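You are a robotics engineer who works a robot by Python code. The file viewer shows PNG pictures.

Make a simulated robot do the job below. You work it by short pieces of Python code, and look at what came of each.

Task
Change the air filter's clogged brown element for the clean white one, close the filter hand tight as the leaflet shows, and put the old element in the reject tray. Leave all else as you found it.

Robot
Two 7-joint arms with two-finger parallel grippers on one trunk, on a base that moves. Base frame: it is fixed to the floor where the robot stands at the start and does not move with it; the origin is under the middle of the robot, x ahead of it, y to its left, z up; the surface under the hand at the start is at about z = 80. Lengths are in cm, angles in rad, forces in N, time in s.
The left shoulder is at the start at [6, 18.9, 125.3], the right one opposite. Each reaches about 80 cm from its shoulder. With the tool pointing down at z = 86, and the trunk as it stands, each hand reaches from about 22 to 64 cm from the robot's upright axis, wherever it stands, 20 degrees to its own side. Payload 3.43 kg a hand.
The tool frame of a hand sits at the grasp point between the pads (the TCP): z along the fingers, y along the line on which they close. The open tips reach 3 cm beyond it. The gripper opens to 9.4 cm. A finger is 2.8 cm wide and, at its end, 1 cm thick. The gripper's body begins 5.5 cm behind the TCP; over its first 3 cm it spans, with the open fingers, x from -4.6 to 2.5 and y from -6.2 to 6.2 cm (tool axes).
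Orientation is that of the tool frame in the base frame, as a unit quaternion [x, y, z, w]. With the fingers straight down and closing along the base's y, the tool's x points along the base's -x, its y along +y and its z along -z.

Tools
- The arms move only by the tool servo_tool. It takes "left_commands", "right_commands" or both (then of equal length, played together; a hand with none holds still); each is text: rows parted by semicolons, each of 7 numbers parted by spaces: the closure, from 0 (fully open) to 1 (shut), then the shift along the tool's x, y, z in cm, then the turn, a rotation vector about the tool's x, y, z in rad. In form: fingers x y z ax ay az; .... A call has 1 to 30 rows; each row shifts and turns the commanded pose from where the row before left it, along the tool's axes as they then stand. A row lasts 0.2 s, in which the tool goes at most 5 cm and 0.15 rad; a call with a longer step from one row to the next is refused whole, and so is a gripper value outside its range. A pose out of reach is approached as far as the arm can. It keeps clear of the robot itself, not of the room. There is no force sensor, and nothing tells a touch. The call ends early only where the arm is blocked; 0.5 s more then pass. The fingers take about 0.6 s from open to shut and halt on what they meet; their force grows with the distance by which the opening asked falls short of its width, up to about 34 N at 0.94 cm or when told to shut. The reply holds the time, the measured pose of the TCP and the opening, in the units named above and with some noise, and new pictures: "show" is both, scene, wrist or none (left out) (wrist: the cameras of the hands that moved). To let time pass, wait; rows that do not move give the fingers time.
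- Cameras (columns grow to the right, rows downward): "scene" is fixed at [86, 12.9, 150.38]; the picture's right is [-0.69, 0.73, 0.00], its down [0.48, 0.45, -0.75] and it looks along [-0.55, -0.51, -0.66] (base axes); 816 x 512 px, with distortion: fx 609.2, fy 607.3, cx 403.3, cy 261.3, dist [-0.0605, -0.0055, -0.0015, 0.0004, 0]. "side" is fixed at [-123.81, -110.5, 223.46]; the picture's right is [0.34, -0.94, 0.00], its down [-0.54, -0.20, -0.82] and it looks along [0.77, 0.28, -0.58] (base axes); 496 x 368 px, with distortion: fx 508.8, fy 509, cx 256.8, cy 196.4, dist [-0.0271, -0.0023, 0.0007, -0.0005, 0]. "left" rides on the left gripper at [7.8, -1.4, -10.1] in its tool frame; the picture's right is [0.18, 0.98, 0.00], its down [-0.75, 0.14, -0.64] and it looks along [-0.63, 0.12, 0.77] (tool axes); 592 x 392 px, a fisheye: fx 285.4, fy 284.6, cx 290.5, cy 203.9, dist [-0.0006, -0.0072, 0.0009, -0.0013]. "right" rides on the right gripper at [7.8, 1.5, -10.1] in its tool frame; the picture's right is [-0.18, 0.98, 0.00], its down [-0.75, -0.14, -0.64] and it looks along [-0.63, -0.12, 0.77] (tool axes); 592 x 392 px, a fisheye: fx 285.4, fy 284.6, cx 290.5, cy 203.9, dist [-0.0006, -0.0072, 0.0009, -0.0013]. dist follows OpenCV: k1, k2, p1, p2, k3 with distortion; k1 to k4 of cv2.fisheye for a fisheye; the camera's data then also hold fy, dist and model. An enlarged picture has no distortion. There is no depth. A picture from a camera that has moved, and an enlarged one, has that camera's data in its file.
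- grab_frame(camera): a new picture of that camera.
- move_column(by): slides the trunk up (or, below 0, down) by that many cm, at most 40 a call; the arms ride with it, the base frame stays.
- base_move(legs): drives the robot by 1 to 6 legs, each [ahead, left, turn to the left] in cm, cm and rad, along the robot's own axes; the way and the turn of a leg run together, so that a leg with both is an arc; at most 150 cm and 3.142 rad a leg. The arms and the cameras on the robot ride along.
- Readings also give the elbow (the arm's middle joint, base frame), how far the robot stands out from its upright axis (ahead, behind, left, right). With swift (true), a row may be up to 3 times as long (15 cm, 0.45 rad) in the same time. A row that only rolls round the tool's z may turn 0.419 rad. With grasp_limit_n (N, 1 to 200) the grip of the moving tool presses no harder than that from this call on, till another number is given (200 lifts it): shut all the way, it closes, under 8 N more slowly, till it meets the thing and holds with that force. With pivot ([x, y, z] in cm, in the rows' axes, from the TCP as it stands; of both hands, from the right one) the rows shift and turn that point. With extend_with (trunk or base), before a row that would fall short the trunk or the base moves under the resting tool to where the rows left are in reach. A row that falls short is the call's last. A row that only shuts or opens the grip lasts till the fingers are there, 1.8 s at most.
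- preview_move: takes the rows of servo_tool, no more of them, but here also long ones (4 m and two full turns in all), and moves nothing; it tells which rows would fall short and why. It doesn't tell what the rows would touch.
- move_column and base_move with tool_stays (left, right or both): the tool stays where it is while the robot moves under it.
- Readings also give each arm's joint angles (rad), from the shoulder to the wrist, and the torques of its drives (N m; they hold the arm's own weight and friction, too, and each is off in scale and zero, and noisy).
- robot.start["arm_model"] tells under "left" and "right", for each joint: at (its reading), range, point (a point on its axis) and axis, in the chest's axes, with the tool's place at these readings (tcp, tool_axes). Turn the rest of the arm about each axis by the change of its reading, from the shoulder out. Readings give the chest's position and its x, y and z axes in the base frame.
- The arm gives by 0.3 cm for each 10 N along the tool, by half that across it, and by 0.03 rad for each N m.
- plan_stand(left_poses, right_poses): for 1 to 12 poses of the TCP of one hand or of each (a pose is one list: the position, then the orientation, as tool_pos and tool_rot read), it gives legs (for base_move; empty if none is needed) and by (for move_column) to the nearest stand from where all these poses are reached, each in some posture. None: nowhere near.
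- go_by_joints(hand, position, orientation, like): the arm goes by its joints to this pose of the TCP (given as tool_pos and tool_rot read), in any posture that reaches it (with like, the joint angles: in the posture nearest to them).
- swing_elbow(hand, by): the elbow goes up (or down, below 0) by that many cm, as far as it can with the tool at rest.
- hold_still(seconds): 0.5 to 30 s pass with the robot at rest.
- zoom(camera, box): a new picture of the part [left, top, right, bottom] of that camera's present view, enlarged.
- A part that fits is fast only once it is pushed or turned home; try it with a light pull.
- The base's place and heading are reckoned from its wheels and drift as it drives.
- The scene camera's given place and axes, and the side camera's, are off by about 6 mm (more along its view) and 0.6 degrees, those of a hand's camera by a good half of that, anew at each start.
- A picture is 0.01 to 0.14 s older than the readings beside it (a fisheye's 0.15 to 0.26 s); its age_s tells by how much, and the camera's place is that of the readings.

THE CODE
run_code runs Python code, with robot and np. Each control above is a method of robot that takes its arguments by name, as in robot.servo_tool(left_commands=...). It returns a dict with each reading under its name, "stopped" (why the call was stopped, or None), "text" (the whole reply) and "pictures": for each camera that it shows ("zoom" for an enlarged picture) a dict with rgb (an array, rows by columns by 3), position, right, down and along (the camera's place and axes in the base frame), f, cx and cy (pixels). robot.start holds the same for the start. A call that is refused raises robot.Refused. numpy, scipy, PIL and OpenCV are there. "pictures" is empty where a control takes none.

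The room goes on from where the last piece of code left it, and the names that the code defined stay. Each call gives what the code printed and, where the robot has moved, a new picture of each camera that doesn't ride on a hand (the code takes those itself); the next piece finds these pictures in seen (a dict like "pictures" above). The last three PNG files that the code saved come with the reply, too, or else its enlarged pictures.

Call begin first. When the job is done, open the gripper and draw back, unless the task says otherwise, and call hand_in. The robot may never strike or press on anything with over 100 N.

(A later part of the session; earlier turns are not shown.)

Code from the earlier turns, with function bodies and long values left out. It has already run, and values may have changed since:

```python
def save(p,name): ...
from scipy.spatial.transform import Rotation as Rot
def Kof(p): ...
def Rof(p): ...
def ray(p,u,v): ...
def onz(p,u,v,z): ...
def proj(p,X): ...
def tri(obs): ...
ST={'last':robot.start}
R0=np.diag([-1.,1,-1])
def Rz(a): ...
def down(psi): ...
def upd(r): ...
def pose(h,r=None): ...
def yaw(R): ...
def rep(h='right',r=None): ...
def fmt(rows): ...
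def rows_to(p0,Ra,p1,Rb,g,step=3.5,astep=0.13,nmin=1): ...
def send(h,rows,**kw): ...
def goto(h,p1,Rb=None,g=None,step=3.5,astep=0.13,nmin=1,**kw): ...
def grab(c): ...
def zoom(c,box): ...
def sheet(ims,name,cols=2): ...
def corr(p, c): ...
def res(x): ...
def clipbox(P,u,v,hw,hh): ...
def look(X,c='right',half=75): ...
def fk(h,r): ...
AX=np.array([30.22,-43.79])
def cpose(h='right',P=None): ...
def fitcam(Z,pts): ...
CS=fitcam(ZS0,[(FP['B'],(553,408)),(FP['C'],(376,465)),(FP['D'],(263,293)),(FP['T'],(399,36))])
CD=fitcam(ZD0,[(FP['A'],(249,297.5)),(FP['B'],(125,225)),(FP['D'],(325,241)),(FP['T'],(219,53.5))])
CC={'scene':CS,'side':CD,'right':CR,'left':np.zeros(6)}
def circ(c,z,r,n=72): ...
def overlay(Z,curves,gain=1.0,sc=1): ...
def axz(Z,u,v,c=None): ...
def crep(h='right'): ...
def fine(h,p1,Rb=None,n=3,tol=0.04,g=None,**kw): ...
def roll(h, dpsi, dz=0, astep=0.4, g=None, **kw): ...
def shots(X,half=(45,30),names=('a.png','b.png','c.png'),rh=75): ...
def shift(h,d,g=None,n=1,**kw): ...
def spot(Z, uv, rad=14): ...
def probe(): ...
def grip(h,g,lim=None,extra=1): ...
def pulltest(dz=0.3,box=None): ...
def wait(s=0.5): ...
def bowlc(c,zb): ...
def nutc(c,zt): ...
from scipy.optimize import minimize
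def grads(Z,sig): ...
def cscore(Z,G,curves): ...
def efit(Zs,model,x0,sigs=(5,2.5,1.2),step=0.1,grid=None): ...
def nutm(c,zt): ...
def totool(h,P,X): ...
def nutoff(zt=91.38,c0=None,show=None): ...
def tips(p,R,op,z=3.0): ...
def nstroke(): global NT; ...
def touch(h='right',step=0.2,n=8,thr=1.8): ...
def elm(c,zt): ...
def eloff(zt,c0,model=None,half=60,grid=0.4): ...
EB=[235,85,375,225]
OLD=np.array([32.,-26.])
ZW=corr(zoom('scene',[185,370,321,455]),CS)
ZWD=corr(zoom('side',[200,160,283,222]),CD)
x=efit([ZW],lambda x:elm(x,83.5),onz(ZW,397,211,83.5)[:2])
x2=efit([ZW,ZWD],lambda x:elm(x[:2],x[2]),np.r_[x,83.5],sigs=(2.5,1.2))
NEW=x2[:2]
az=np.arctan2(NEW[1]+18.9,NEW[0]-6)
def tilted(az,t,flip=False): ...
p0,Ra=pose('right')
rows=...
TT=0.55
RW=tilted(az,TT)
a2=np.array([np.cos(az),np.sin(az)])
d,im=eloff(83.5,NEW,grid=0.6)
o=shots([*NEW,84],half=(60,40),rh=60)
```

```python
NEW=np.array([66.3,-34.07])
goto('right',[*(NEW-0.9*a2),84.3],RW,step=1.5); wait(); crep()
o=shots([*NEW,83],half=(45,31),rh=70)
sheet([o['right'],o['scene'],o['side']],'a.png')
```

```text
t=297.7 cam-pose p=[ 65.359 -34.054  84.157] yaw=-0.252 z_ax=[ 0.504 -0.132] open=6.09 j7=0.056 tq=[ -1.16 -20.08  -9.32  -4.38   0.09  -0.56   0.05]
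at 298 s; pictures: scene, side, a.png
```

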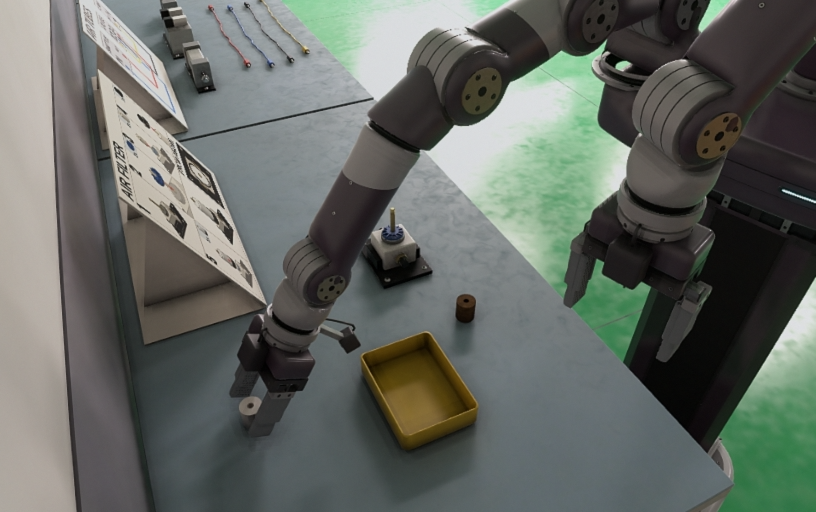

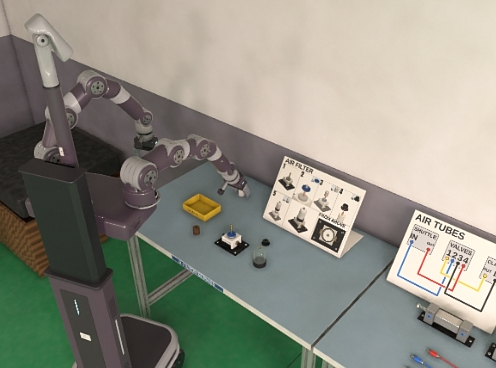

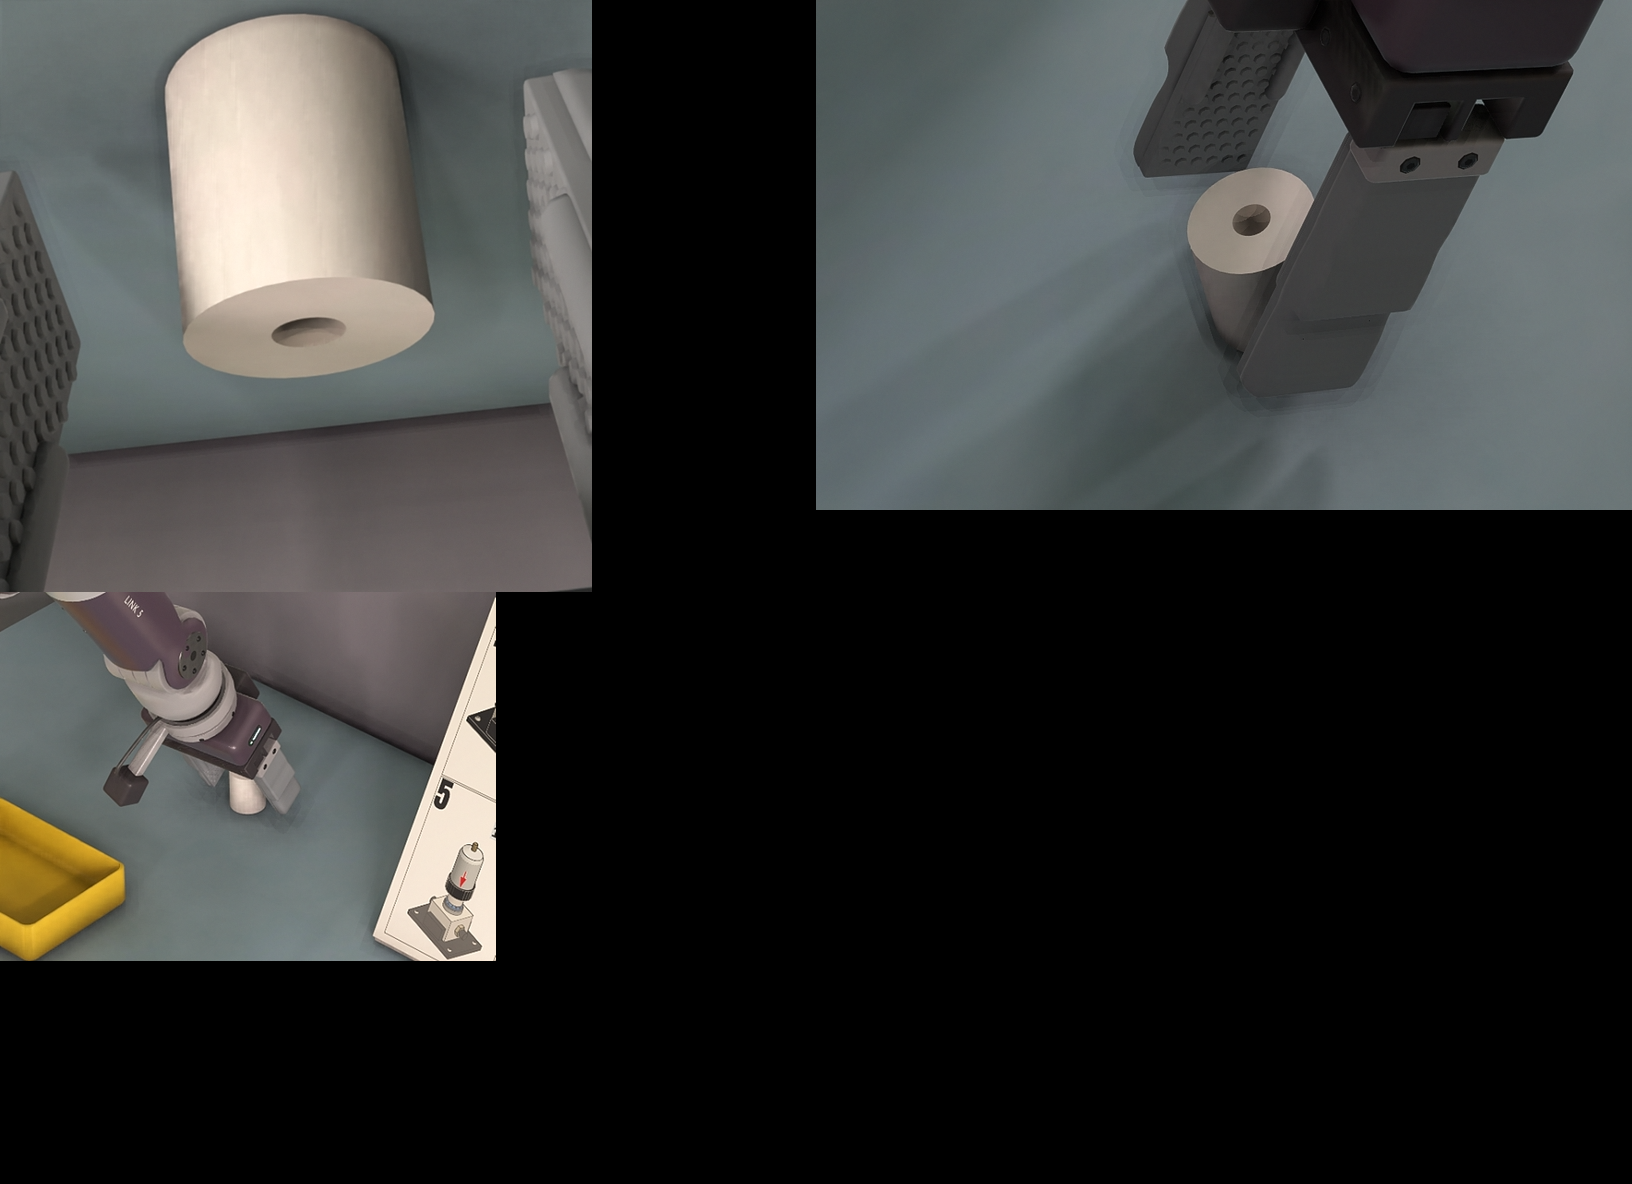

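```python
grip('right',0.6); grip('right',1.0,lim=15,extra=2); wait(); pg,Rg=crep(); W0=zoom('right',EB)
shift('right',[-0.5,0,6],n=4)
STG=np.array([46.5,-39.5]); az2=np.arctan2(STG[1]+18.9,STG[0]-6); a3=np.array([np.cos(az2),np.sin(az2)])
RS=tilted(az2,TT)
goto('right',[*(STG-0.9*a3),90],RS,step=2.5); goto('right',[*(STG-0.9*a3),85.0],RS,step=1.5); wait(); crep(); W1=zoom('right',EB)
print(touch(thr=1.3,n=6)); wait(); W2=zoom('right',EB)
o=shots([*STG,83],half=(45,31),rh=70)
sheet([W0,W2,o['scene'],o['side']],'a.png')
```

```text
t=301.3 cam-pose p=[ 65.404 -34.036  84.216] yaw=-0.254 z_ax=[ 0.508 -0.132] open=2.84 j7=0.059 tq=[ -0.81 -19.77  -9.35  -4.62   0.08  -0.58   0.05]
t=306.2 cam-pose p=[ 45.82  -39.308  84.891] yaw=-0.475 z_ax=[ 0.466 -0.241] open=2.84 j7=-0.007 tq=[ -0.65 -15.87  -6.58  -1.81   0.11  -0.53   0.05]
t=307.6 cam-pose p=[ 45.705 -39.471  84.581] yaw=-0.474 z_ax=[ 0.466 -0.244] open=2.84 j7=-0.005 tq=[ -0.8  -15.99  -6.44  -1.62   0.16  -0.61   0.01]
t=308.2 cam-pose p=[ 45.776 -39.424  84.338] yaw=-0.475 z_ax=[ 0.467 -0.244] open=2.84 j7=-0.005 tq=[ -0.85 -15.99  -6.24  -1.29   0.18  -0.61   0.07]
t=308.9 cam-pose p=[ 45.728 -39.433  84.3  ] yaw=-0.473 z_ax=[ 0.466 -0.242] open=2.84 j7=-0.005 tq=[ -0.85 -14.9   -6.66  -2.05   0.1   -0.48   0.02]
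t=309.3 cam-pose p=[ 45.738 -39.451  84.135] yaw=-0.476 z_ax=[ 0.466 -0.242] open=2.84 j7=-0.005 tq=[ -0.4  -14.3   -6.1   -1.92   0.01  -0.35   0.05]
True
at 310 s; pictures: scene, side, a.png
```

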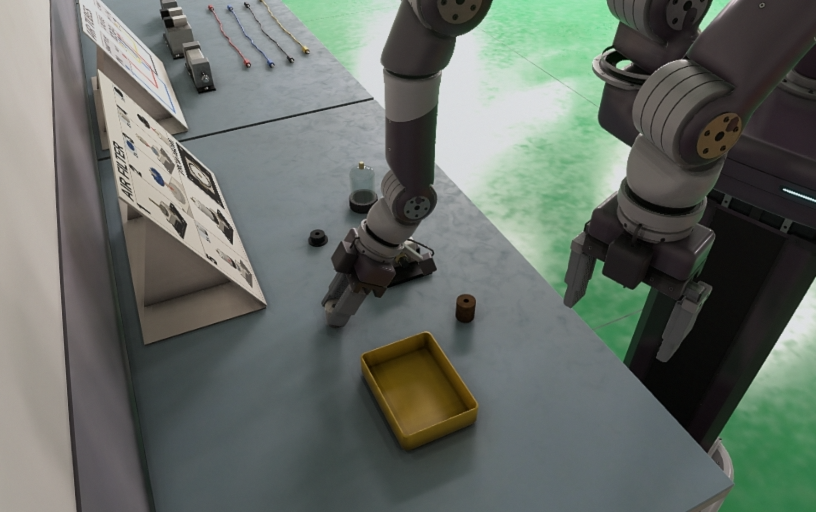

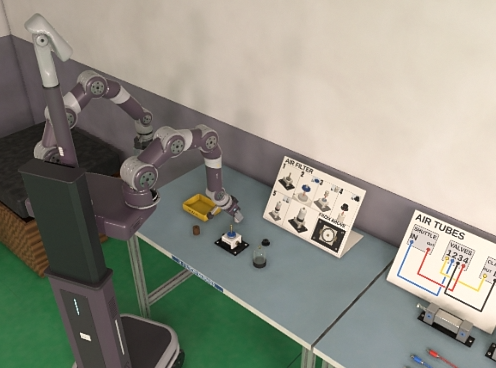

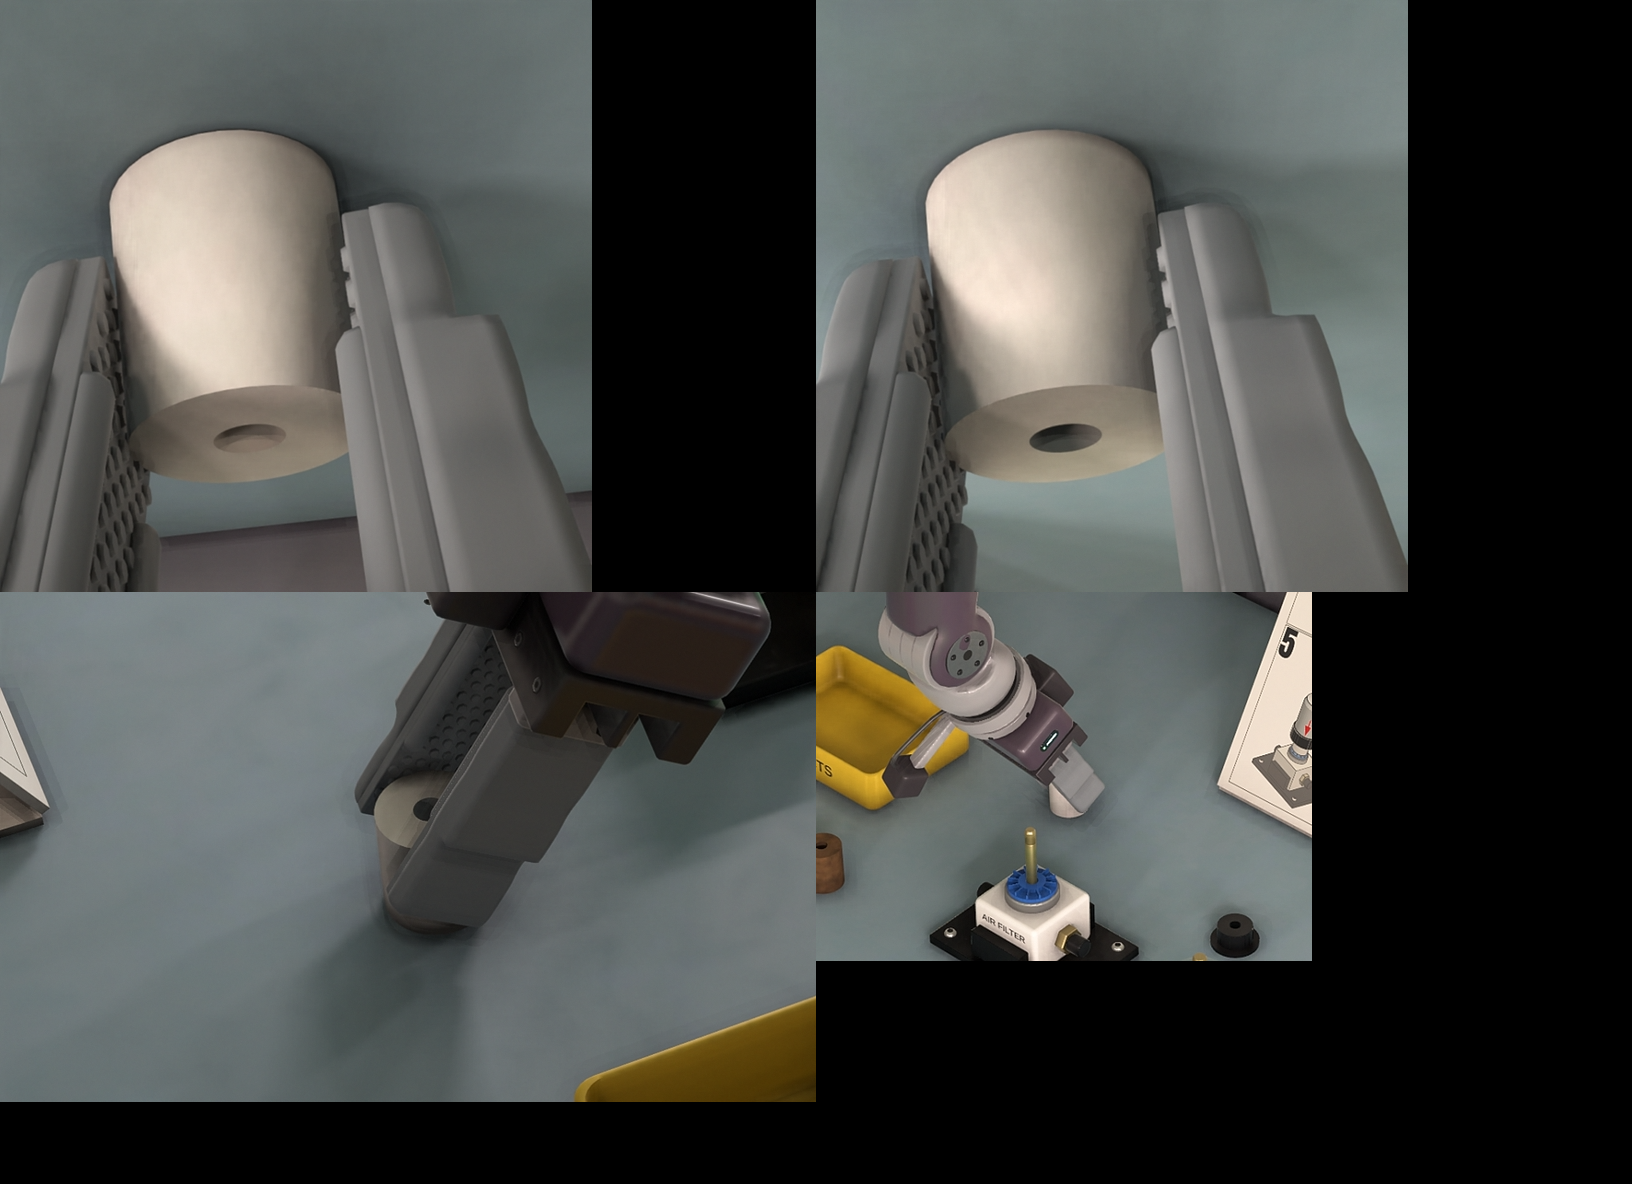

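```python
shift('right',[0,0,0.15]); grip('right',0.4,extra=2); shift('right',[0,0,7],n=3)
goto('right',[*STG,91],down(-0.47)); goto('right',[*STG,88],down(-0.47))
d,im0=eloff(83.5,STG,grid=0.8)
shift('right',[d[0],d[1],84.4-cpose()[0][2]],n=3)
d,im=eloff(83.5,cpose()[0][:2])
o=shots([*STG,83],half=(45,31),rh=70)
sheet([im0,im,o['scene'],o['side']],'a.png')
```

```text
obj [ 46.59  -40.086] in tool [-0.162 -0.239  4.621] world off [ 0.037 -0.287] p [ 46.537 -39.791  88.12 ] yaw -0.469 [ 0.003 -0.002]
obj [ 46.862 -40.013] in tool [-0.153  0.095  0.919] world off [0.18  0.016] p [ 46.68  -40.027  84.418] yaw -0.469 [ 0.002 -0.001]
at 317 s; pictures: scene, side, a.png
```

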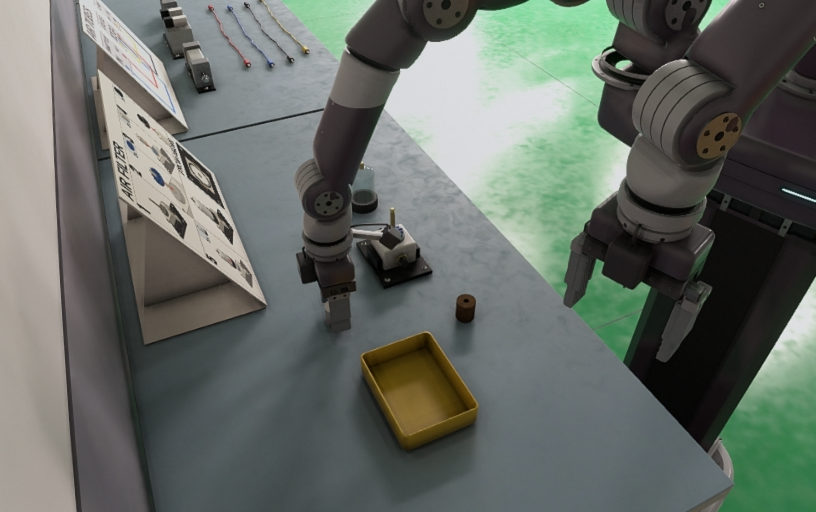

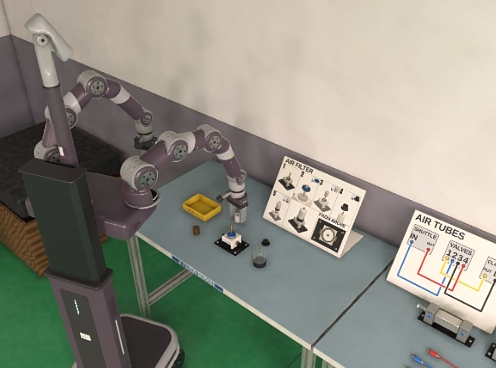

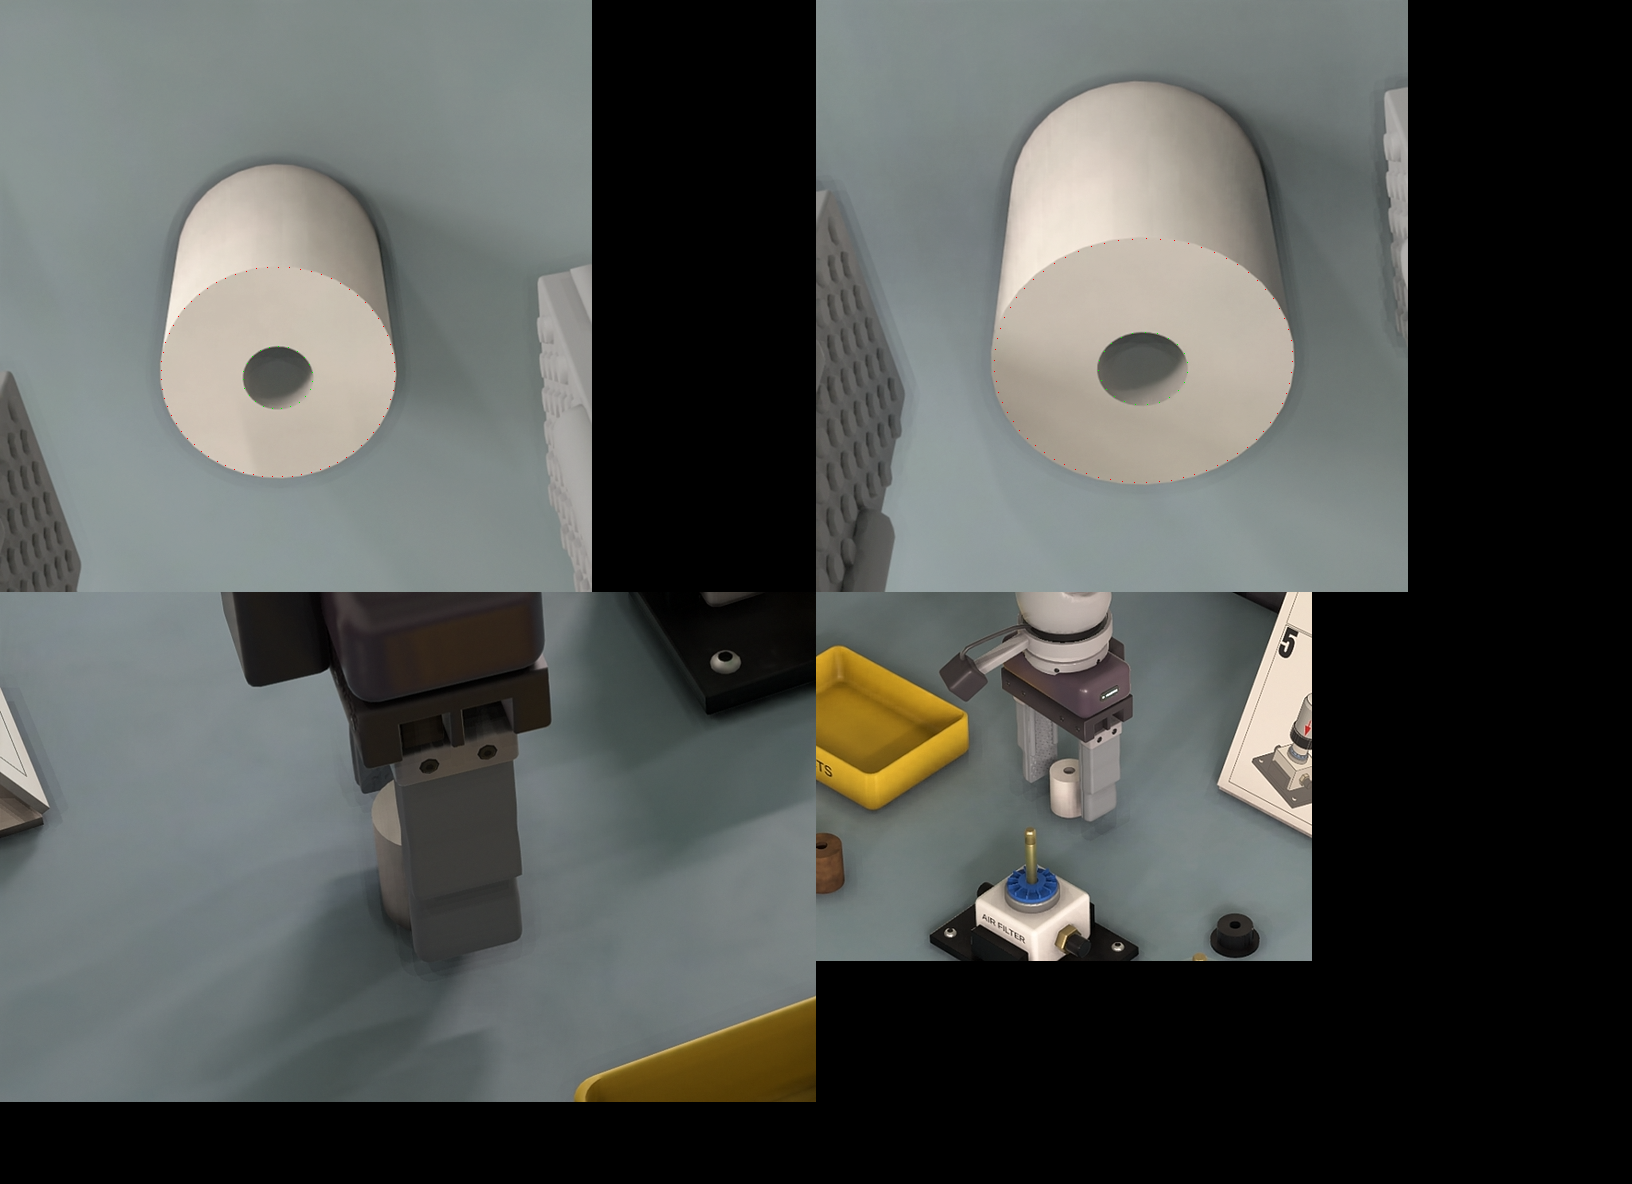

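```python
shift('right',[0.1,0.01,0]); grip('right',0.62); grip('right',1.0,lim=15,extra=2); wait(); crep(); W0=zoom('right',EB)
shift('right',[0,0,14],n=6)
goto('right',[*AX,98.5],down(0.65),step=2.5); goto('right',[*AX,96.0],down(0.65),step=1); wait(); p,R=crep()
def arc(c,z,r,a0,half,n=40):
    a=np.linspace(a0-half,a0+half,n);return np.c_[c[0]+r*np.cos(a),c[1]+r*np.sin(a),np.full(n,z)]
AZ={'scene':0.79,'side':-2.73}
def fixedviews(zc):
    out={}
    for c,hf in (('scene',42.5),('side',30.7)):
        P,Z=look([*AX,zc],c,hf); out[c]=corr(Z,CC[c])
    return out
def mfit(pairs,x0,sigs=(4,2,1.0),step=0.1,grid=None):
    x=np.array(x0,float)
    for j,sg in enumerate(sigs):
        Gs=[grads(Z,sg*(1 if Z['rgb'].shape[1]>500 else 0.6)) for Z,m in pairs]
        f=lambda x:-sum(cscore(Z,G,m(x)) for (Z,m),G in zip(pairs,Gs))
        if j==0 and grid:
            c=[x+np.r_[a,b,e,np.zeros(len(x)-3)] for a in np.linspace(-grid,grid,5) for b in np.linspace(-grid,grid,5) for e in np.linspace(-grid,grid,5)]
            x=min(c,key=f)
        st=step/(1+2*j)
        x=minimize(f,x,method='Nelder-Mead',options=dict(initial_simplex=np.vstack([x,x+st*np.eye(len(x))]),xatol=0.003,fatol=0.01)).x
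    return x
def elmod(az,h=3.5):
    return lambda x:[circ(x[:2],x[2],1.5,72),circ(x[:2],x[2],0.45,24),arc(x[:2],x[2]-h,1.5,az,1.45)]
def measure_el():
    wait(); p,R=cpose(); V=fixedviews(p[2]-3.5)
    pairs=[(V[k],elmod(AZ[k])) for k in V]
    x=mfit(pairs,p+[0,0,-0.9],grid=0.3)
    print('element top',x,'off',x[:2]-AX,'tcp',p,R[:2,2])
    return x,[overlay(Z,m(x)+[circ(AX,90.91,0.3,24),circ(AX,86.3,0.4,24)],gain=1.3) for Z,m in pairs]
x,ims=measure_el()
sheet(ims+[W0,zoom('right',EB)],'a.png')
```

```text
t=320.2 cam-pose p=[ 46.777 -40.071  84.33 ] yaw=-0.467 z_ax=[ 0.005 -0.001] open=2.84 j7=-0.009 tq=[ -0.45 -17.33  -7.71  -2.97   0.11   0.02   0.02]
t=325.7 cam-pose p=[ 30.256 -43.712  96.176] yaw=0.648 z_ax=[0.004 0.002] open=2.84 j7=-1.464 tq=[ -1.17 -13.82  -6.55  -1.72   0.09   0.04   0.07]
element top [ 30.337 -43.677  95.242] off [0.117 0.113] tcp [ 30.246 -43.712  96.186] [0.004 0.002]
at 326 s; pictures: scene, side, a.png
```

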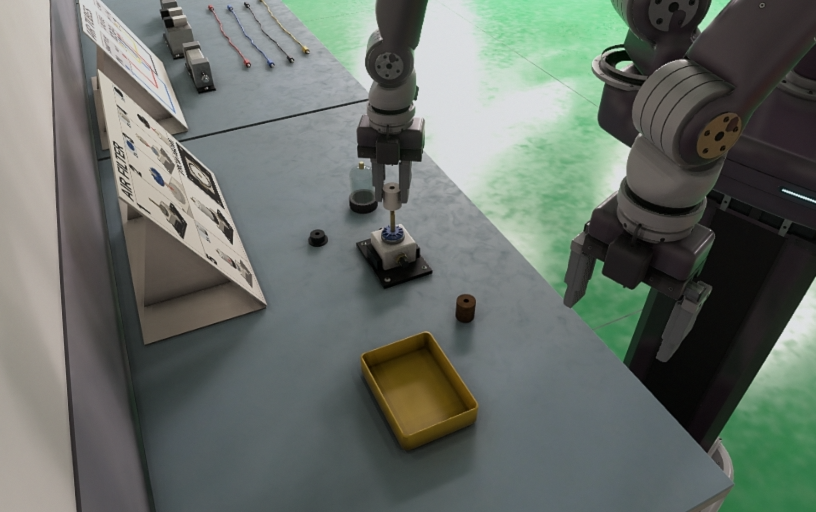

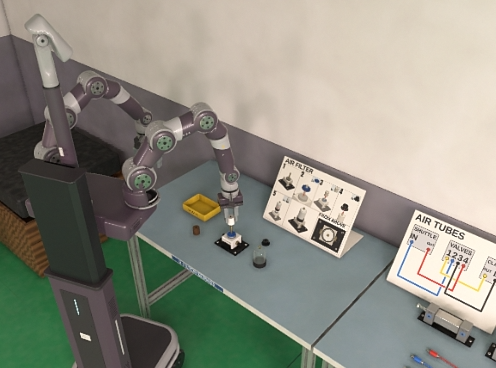

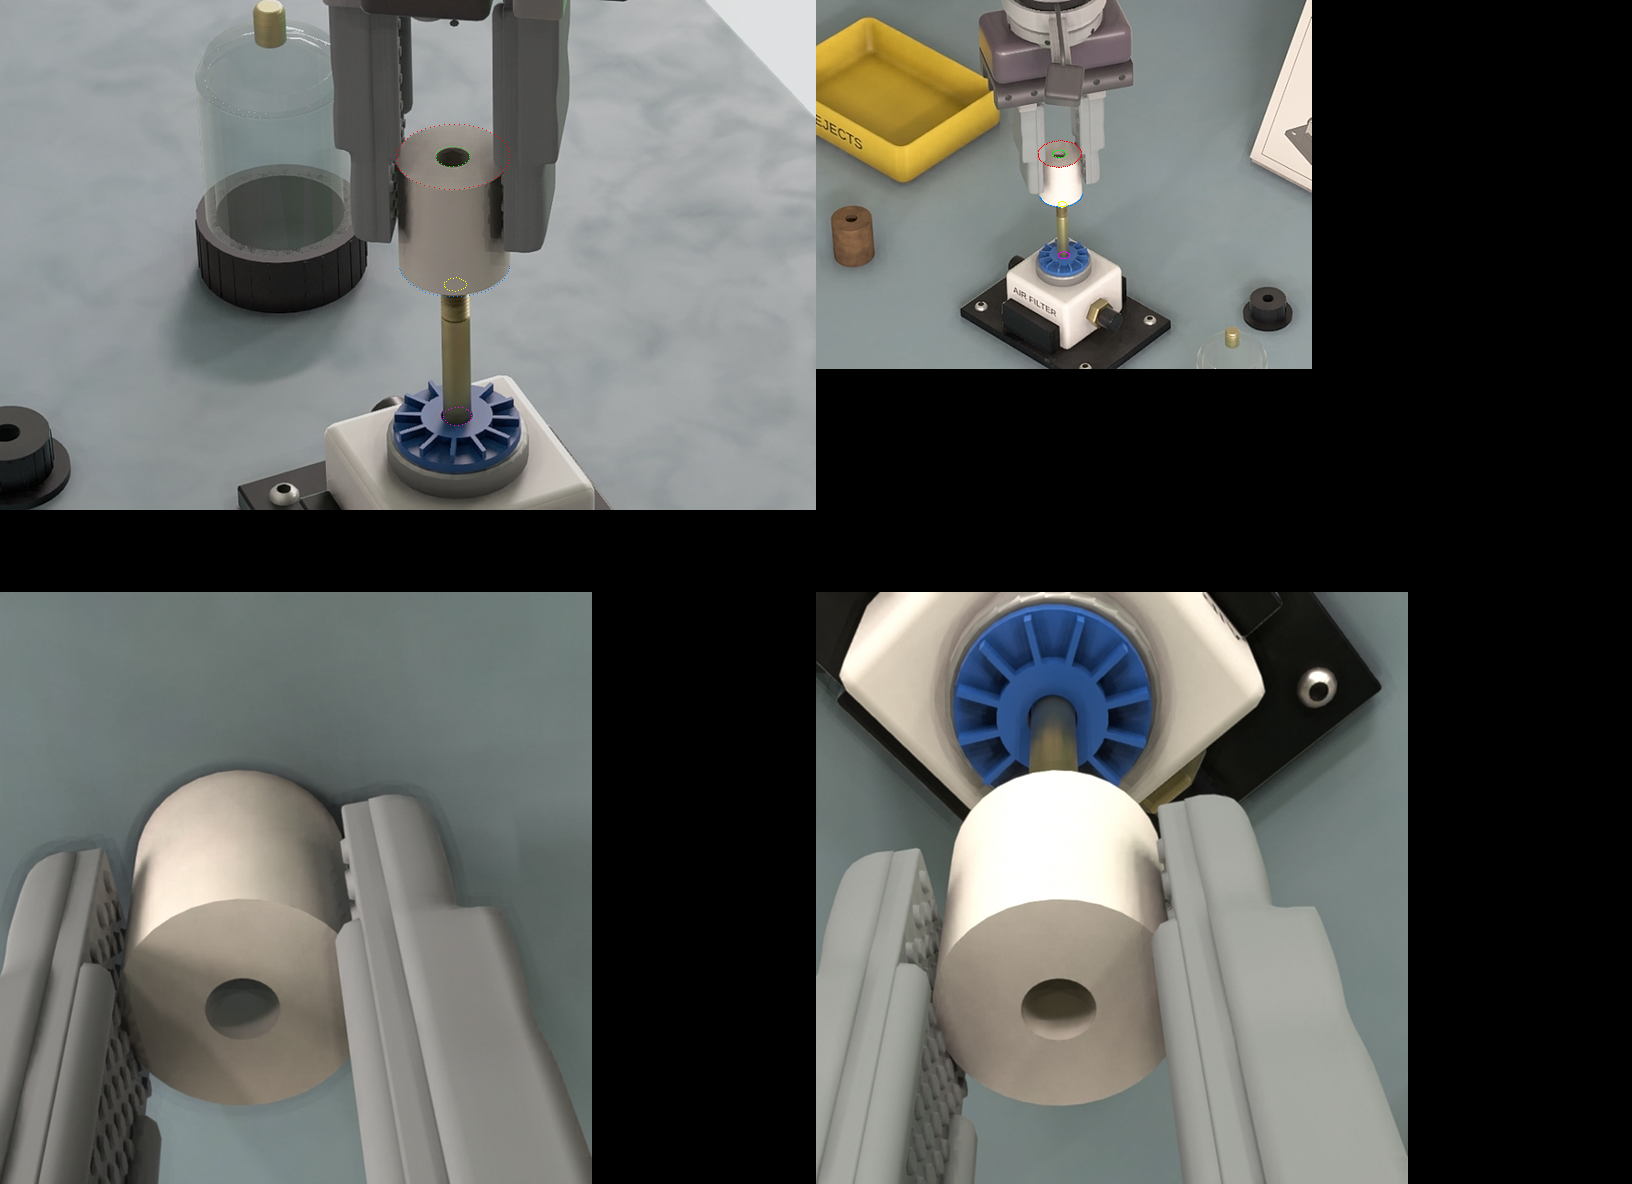

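```python
shift('right',[-0.117,-0.113,-0.55],n=2)
x,ims=measure_el()
for i in range(3):
    e=x[:2]-AX
    if np.linalg.norm(e)<0.05: break
    shift('right',[-e[0]*0.8,-e[1]*0.8,0]); x,ims=measure_el()
crep()
sheet(ims+[zoom('right',EB)],'a.png')
```

```text
element top [ 30.284 -43.819  94.748] off [ 0.064 -0.029] tcp [ 30.221 -43.812  95.702] [0.004 0.002]
element top [ 30.175 -43.837  94.722] off [-0.045 -0.047] tcp [ 30.078 -43.777  95.709] [0.005 0.001]
element top [ 30.203 -43.727  94.802] off [-0.017  0.063] tcp [ 30.158 -43.677  95.689] [0.006 0.   ]
element top [ 30.255 -43.772  94.762] off [0.035 0.018] tcp [ 30.208 -43.717  95.649] [ 0.006 -0.   ]
t=330.0 cam-pose p=[ 30.208 -43.717  95.649] yaw=0.646 z_ax=[ 0.006 -0.   ] open=2.84 j7=-1.47 tq=[ -0.78 -13.97  -6.73  -2.05   0.06   0.02   0.02]
at 330 s; pictures: scene, side, a.png
```

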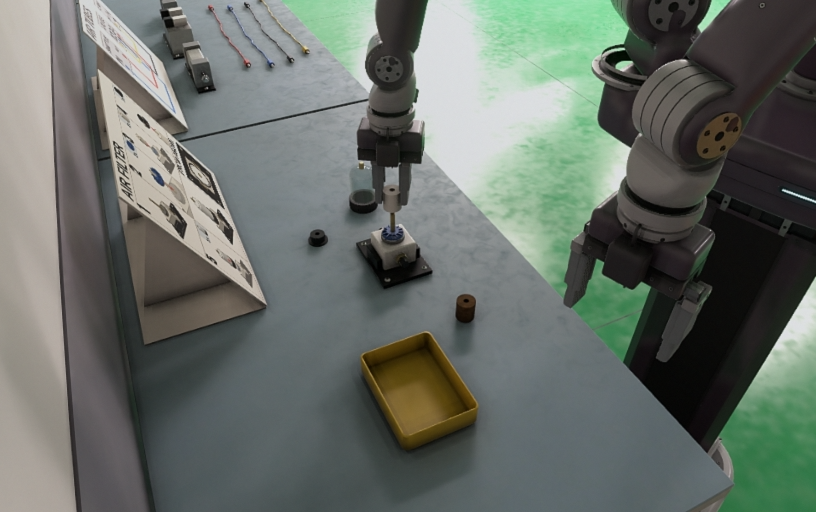

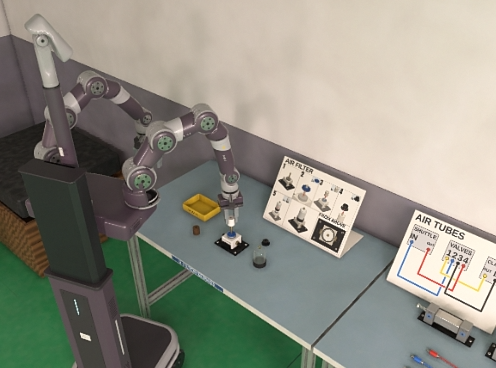

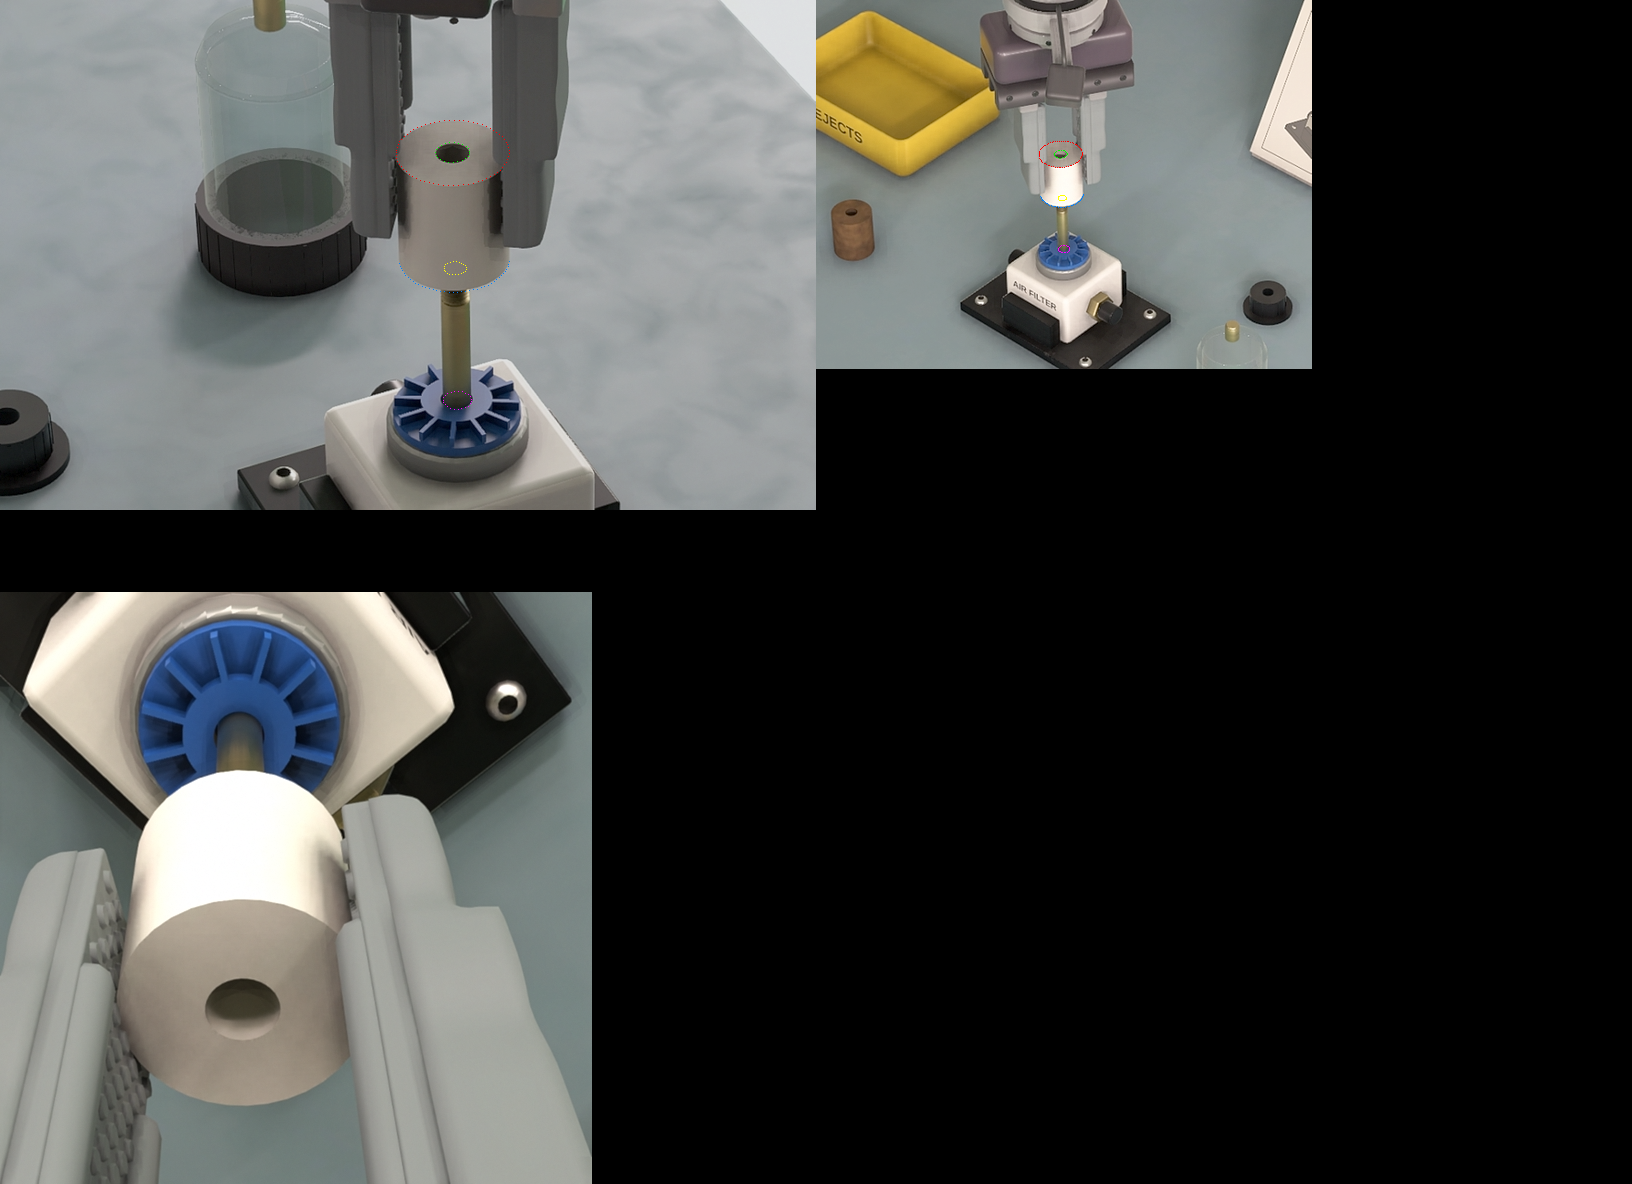

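```python
def tq2(): return ST['last']['right_joint torques'][1]
ok=True
for i in range(4):
    shift('right',[0,0,-0.25]); crep()
    if tq2()>-11.8: print('contact'); ok=False; break
x,ims=measure_el()
sheet(ims+[zoom('right',EB)],'a.png')
```

```text
t=330.5 cam-pose p=[ 30.131 -43.778  95.434] yaw=0.646 z_ax=[0.004 0.002] open=2.84 j7=-1.47 tq=[ -0.92 -14.22  -6.56  -2.15   0.08  -0.03   0.05]
t=331.0 cam-pose p=[ 30.12  -43.814  95.326] yaw=0.650 z_ax=[0.006 0.004] open=2.84 j7=-1.482 tq=[  0.13 -12.9   -6.43  -2.12  -0.01  -0.07   0.12]
t=331.7 cam-pose p=[ 30.035 -43.955  94.971] yaw=0.648 z_ax=[0.004 0.004] open=2.84 j7=-1.491 tq=[  0.43 -13.5   -6.5   -1.67  -0.03  -0.13   0.14]
t=332.1 cam-pose p=[ 30.181 -43.923  94.682] yaw=0.648 z_ax=[0.003 0.002] open=2.84 j7=-1.48 tq=[ -0.69 -13.88  -6.73  -2.    -0.03  -0.18   0.08]
element top [ 30.239 -43.837  93.821] off [ 0.019 -0.047] tcp [ 30.183 -43.921  94.681] [0.004 0.002]
at 333 s; pictures: scene, side, a.png
```

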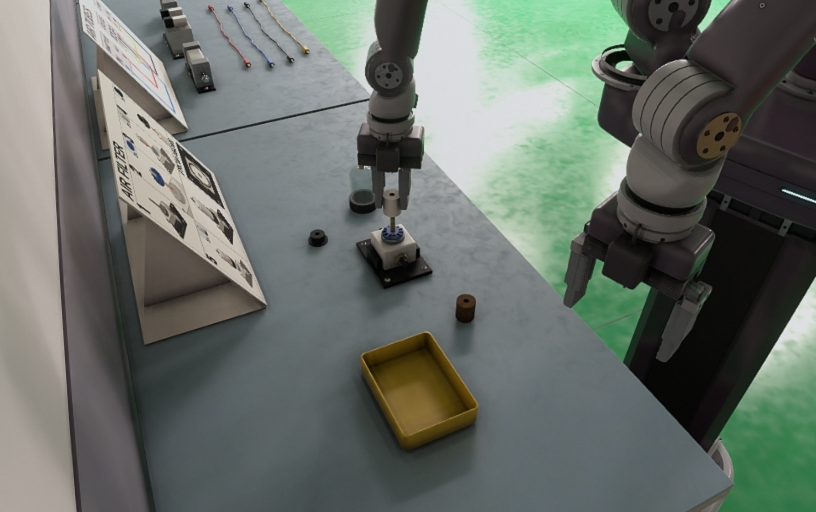

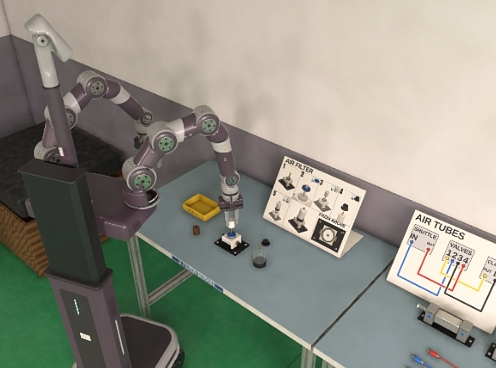

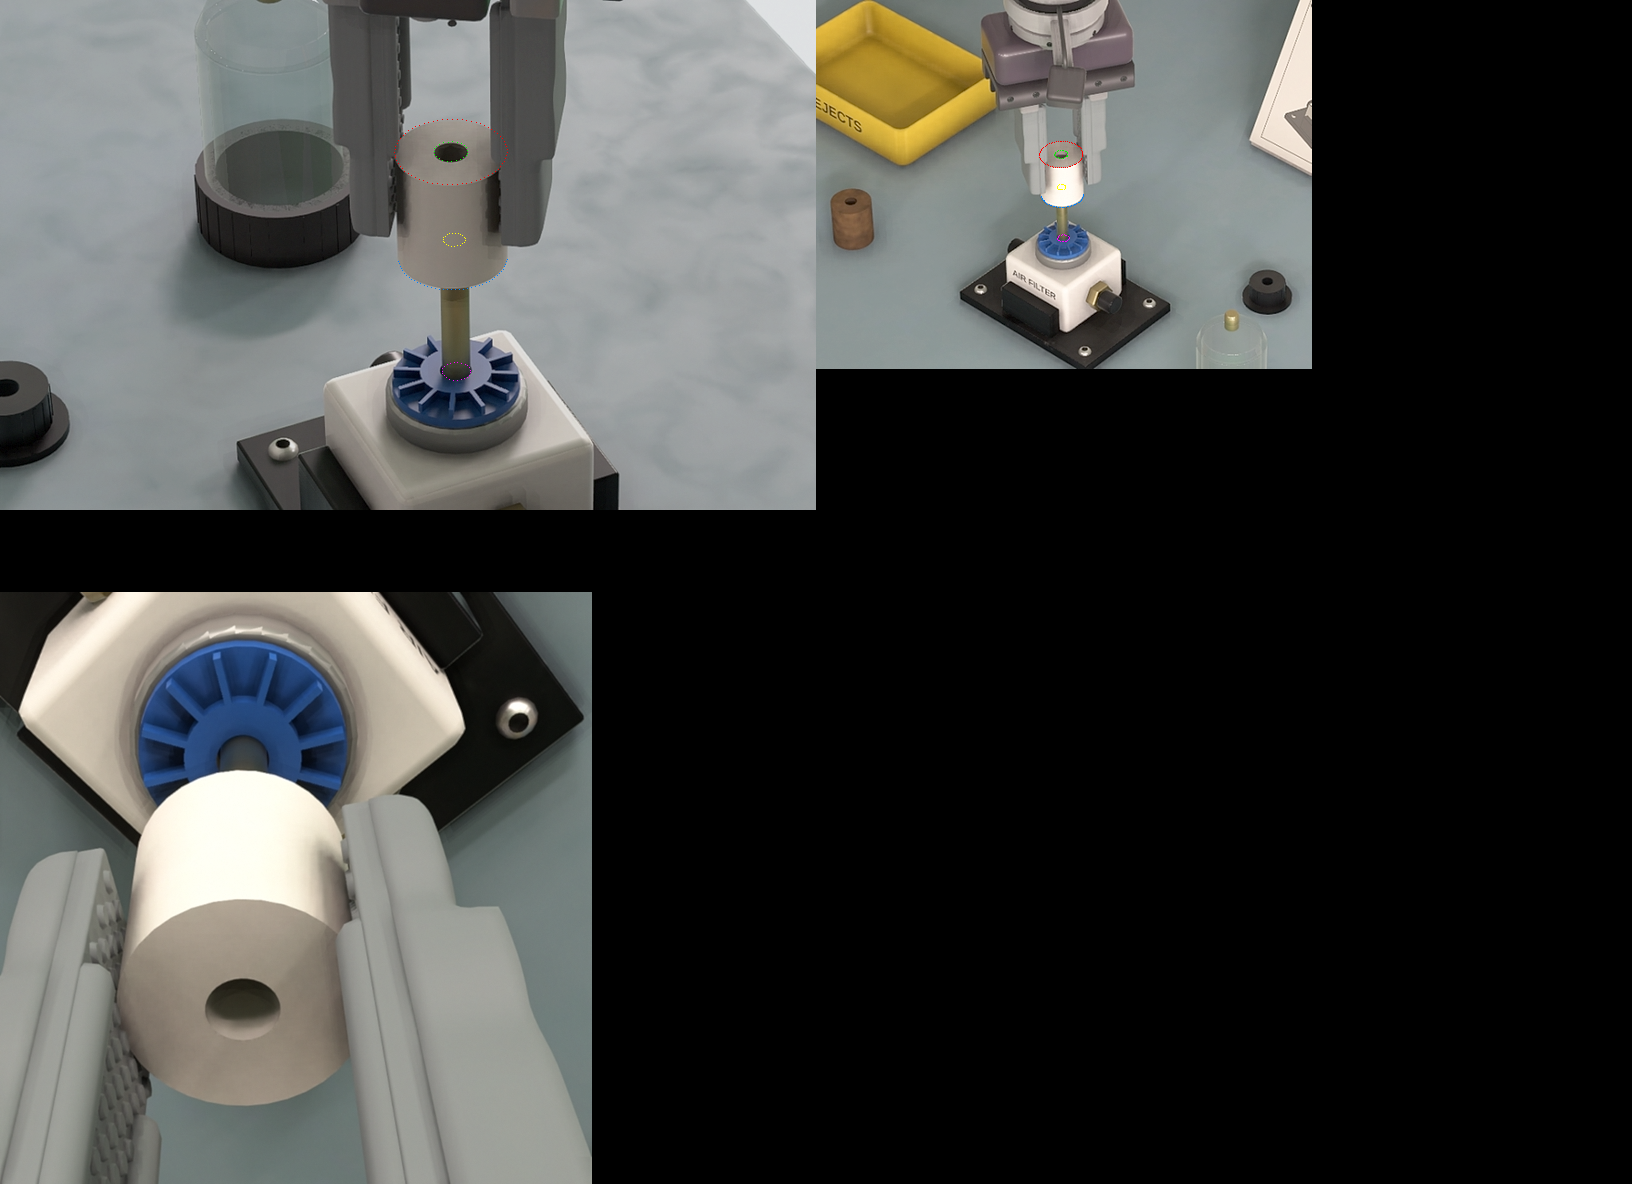

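```python
for i in range(7):
    shift('right',[0,0,-0.5]); crep()
    if tq2()>-11.3: print('contact'); break
x,ims=measure_el()
for i in range(6):
    shift('right',[0,0,-0.2]); crep()
    if tq2()>-11.8: print('contact'); break
x,ims=measure_el()
sheet(ims+[zoom('right',EB)],'a.png')
```

```text
t=333.1 cam-pose p=[ 30.336 -43.904  94.109] yaw=0.649 z_ax=[0.004 0.002] open=2.84 j7=-1.477 tq=[ -0.44 -14.92  -7.13  -2.13   0.09  -0.18   0.  ]
t=333.7 cam-pose p=[ 30.132 -43.81   93.66 ] yaw=0.647 z_ax=[0.003 0.002] open=2.84 j7=-1.475 tq=[ -0.84 -14.62  -6.79  -1.93   0.05   0.     0.08]
t=334.2 cam-pose p=[ 30.233 -43.734  93.264] yaw=0.648 z_ax=[0.005 0.003] open=2.84 j7=-1.477 tq=[ -1.05 -13.72  -7.01  -2.18   0.17  -0.11   0.12]
t=334.8 cam-pose p=[ 30.234 -43.782  92.548] yaw=0.648 z_ax=[0.003 0.002] open=2.84 j7=-1.477 tq=[ -0.99 -14.46  -7.21  -2.41   0.04  -0.04   0.16]
t=335.3 cam-pose p=[ 30.242 -43.883  92.062] yaw=0.647 z_ax=[0.002 0.002] open=2.84 j7=-1.477 tq=[ -1.16 -14.89  -7.48  -2.07   0.08  -0.09   0.11]
t=336.0 cam-pose p=[ 30.182 -43.79   91.615] yaw=0.647 z_ax=[0.005 0.002] open=2.84 j7=-1.482 tq=[ -0.91 -14.45  -6.64  -1.92   0.06   0.02   0.07]
t=336.5 cam-pose p=[ 30.24  -43.799  91.199] yaw=0.649 z_ax=[0.004 0.001] open=2.84 j7=-1.484 tq=[ -0.6  -14.52  -6.86  -1.69   0.13  -0.15   0.03]
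element top [ 30.299 -43.807  90.221] off [ 0.079 -0.017] tcp [ 30.235 -43.793  91.201] [0.004 0.001]
t=337.7 cam-pose p=[ 30.248 -43.882  91.061] yaw=0.648 z_ax=[0.005 0.001] open=2.84 j7=-1.484 tq=[ -0.85 -14.07  -6.82  -1.82   0.16   0.02  -0.04]
t=338.0 cam-pose p=[ 30.243 -43.836  90.894] yaw=0.648 z_ax=[0.007 0.002] open=2.84 j7=-1.484 tq=[ -1.14 -14.38  -6.39  -1.18   0.08  -0.02   0.18]
t=338.4 cam-pose p=[ 30.053 -43.845  90.746] yaw=0.646 z_ax=[0.004 0.002] open=2.84 j7=-1.482 tq=[ -0.95 -12.68  -5.94  -2.08   0.12  -0.04   0.01]
t=338.9 cam-pose p=[ 30.057 -43.852  90.737] yaw=0.646 z_ax=[0.004 0.002] open=2.84 j7=-1.482 tq=[ -1.16 -10.39  -4.27  -1.08   0.18  -0.09   0.04]
contact
element top [ 30.237 -43.795  89.805] off [ 0.017 -0.005] tcp [ 30.057 -43.845  90.736] [0.004 0.002]
at 339 s; pictures: scene, side, a.png
```

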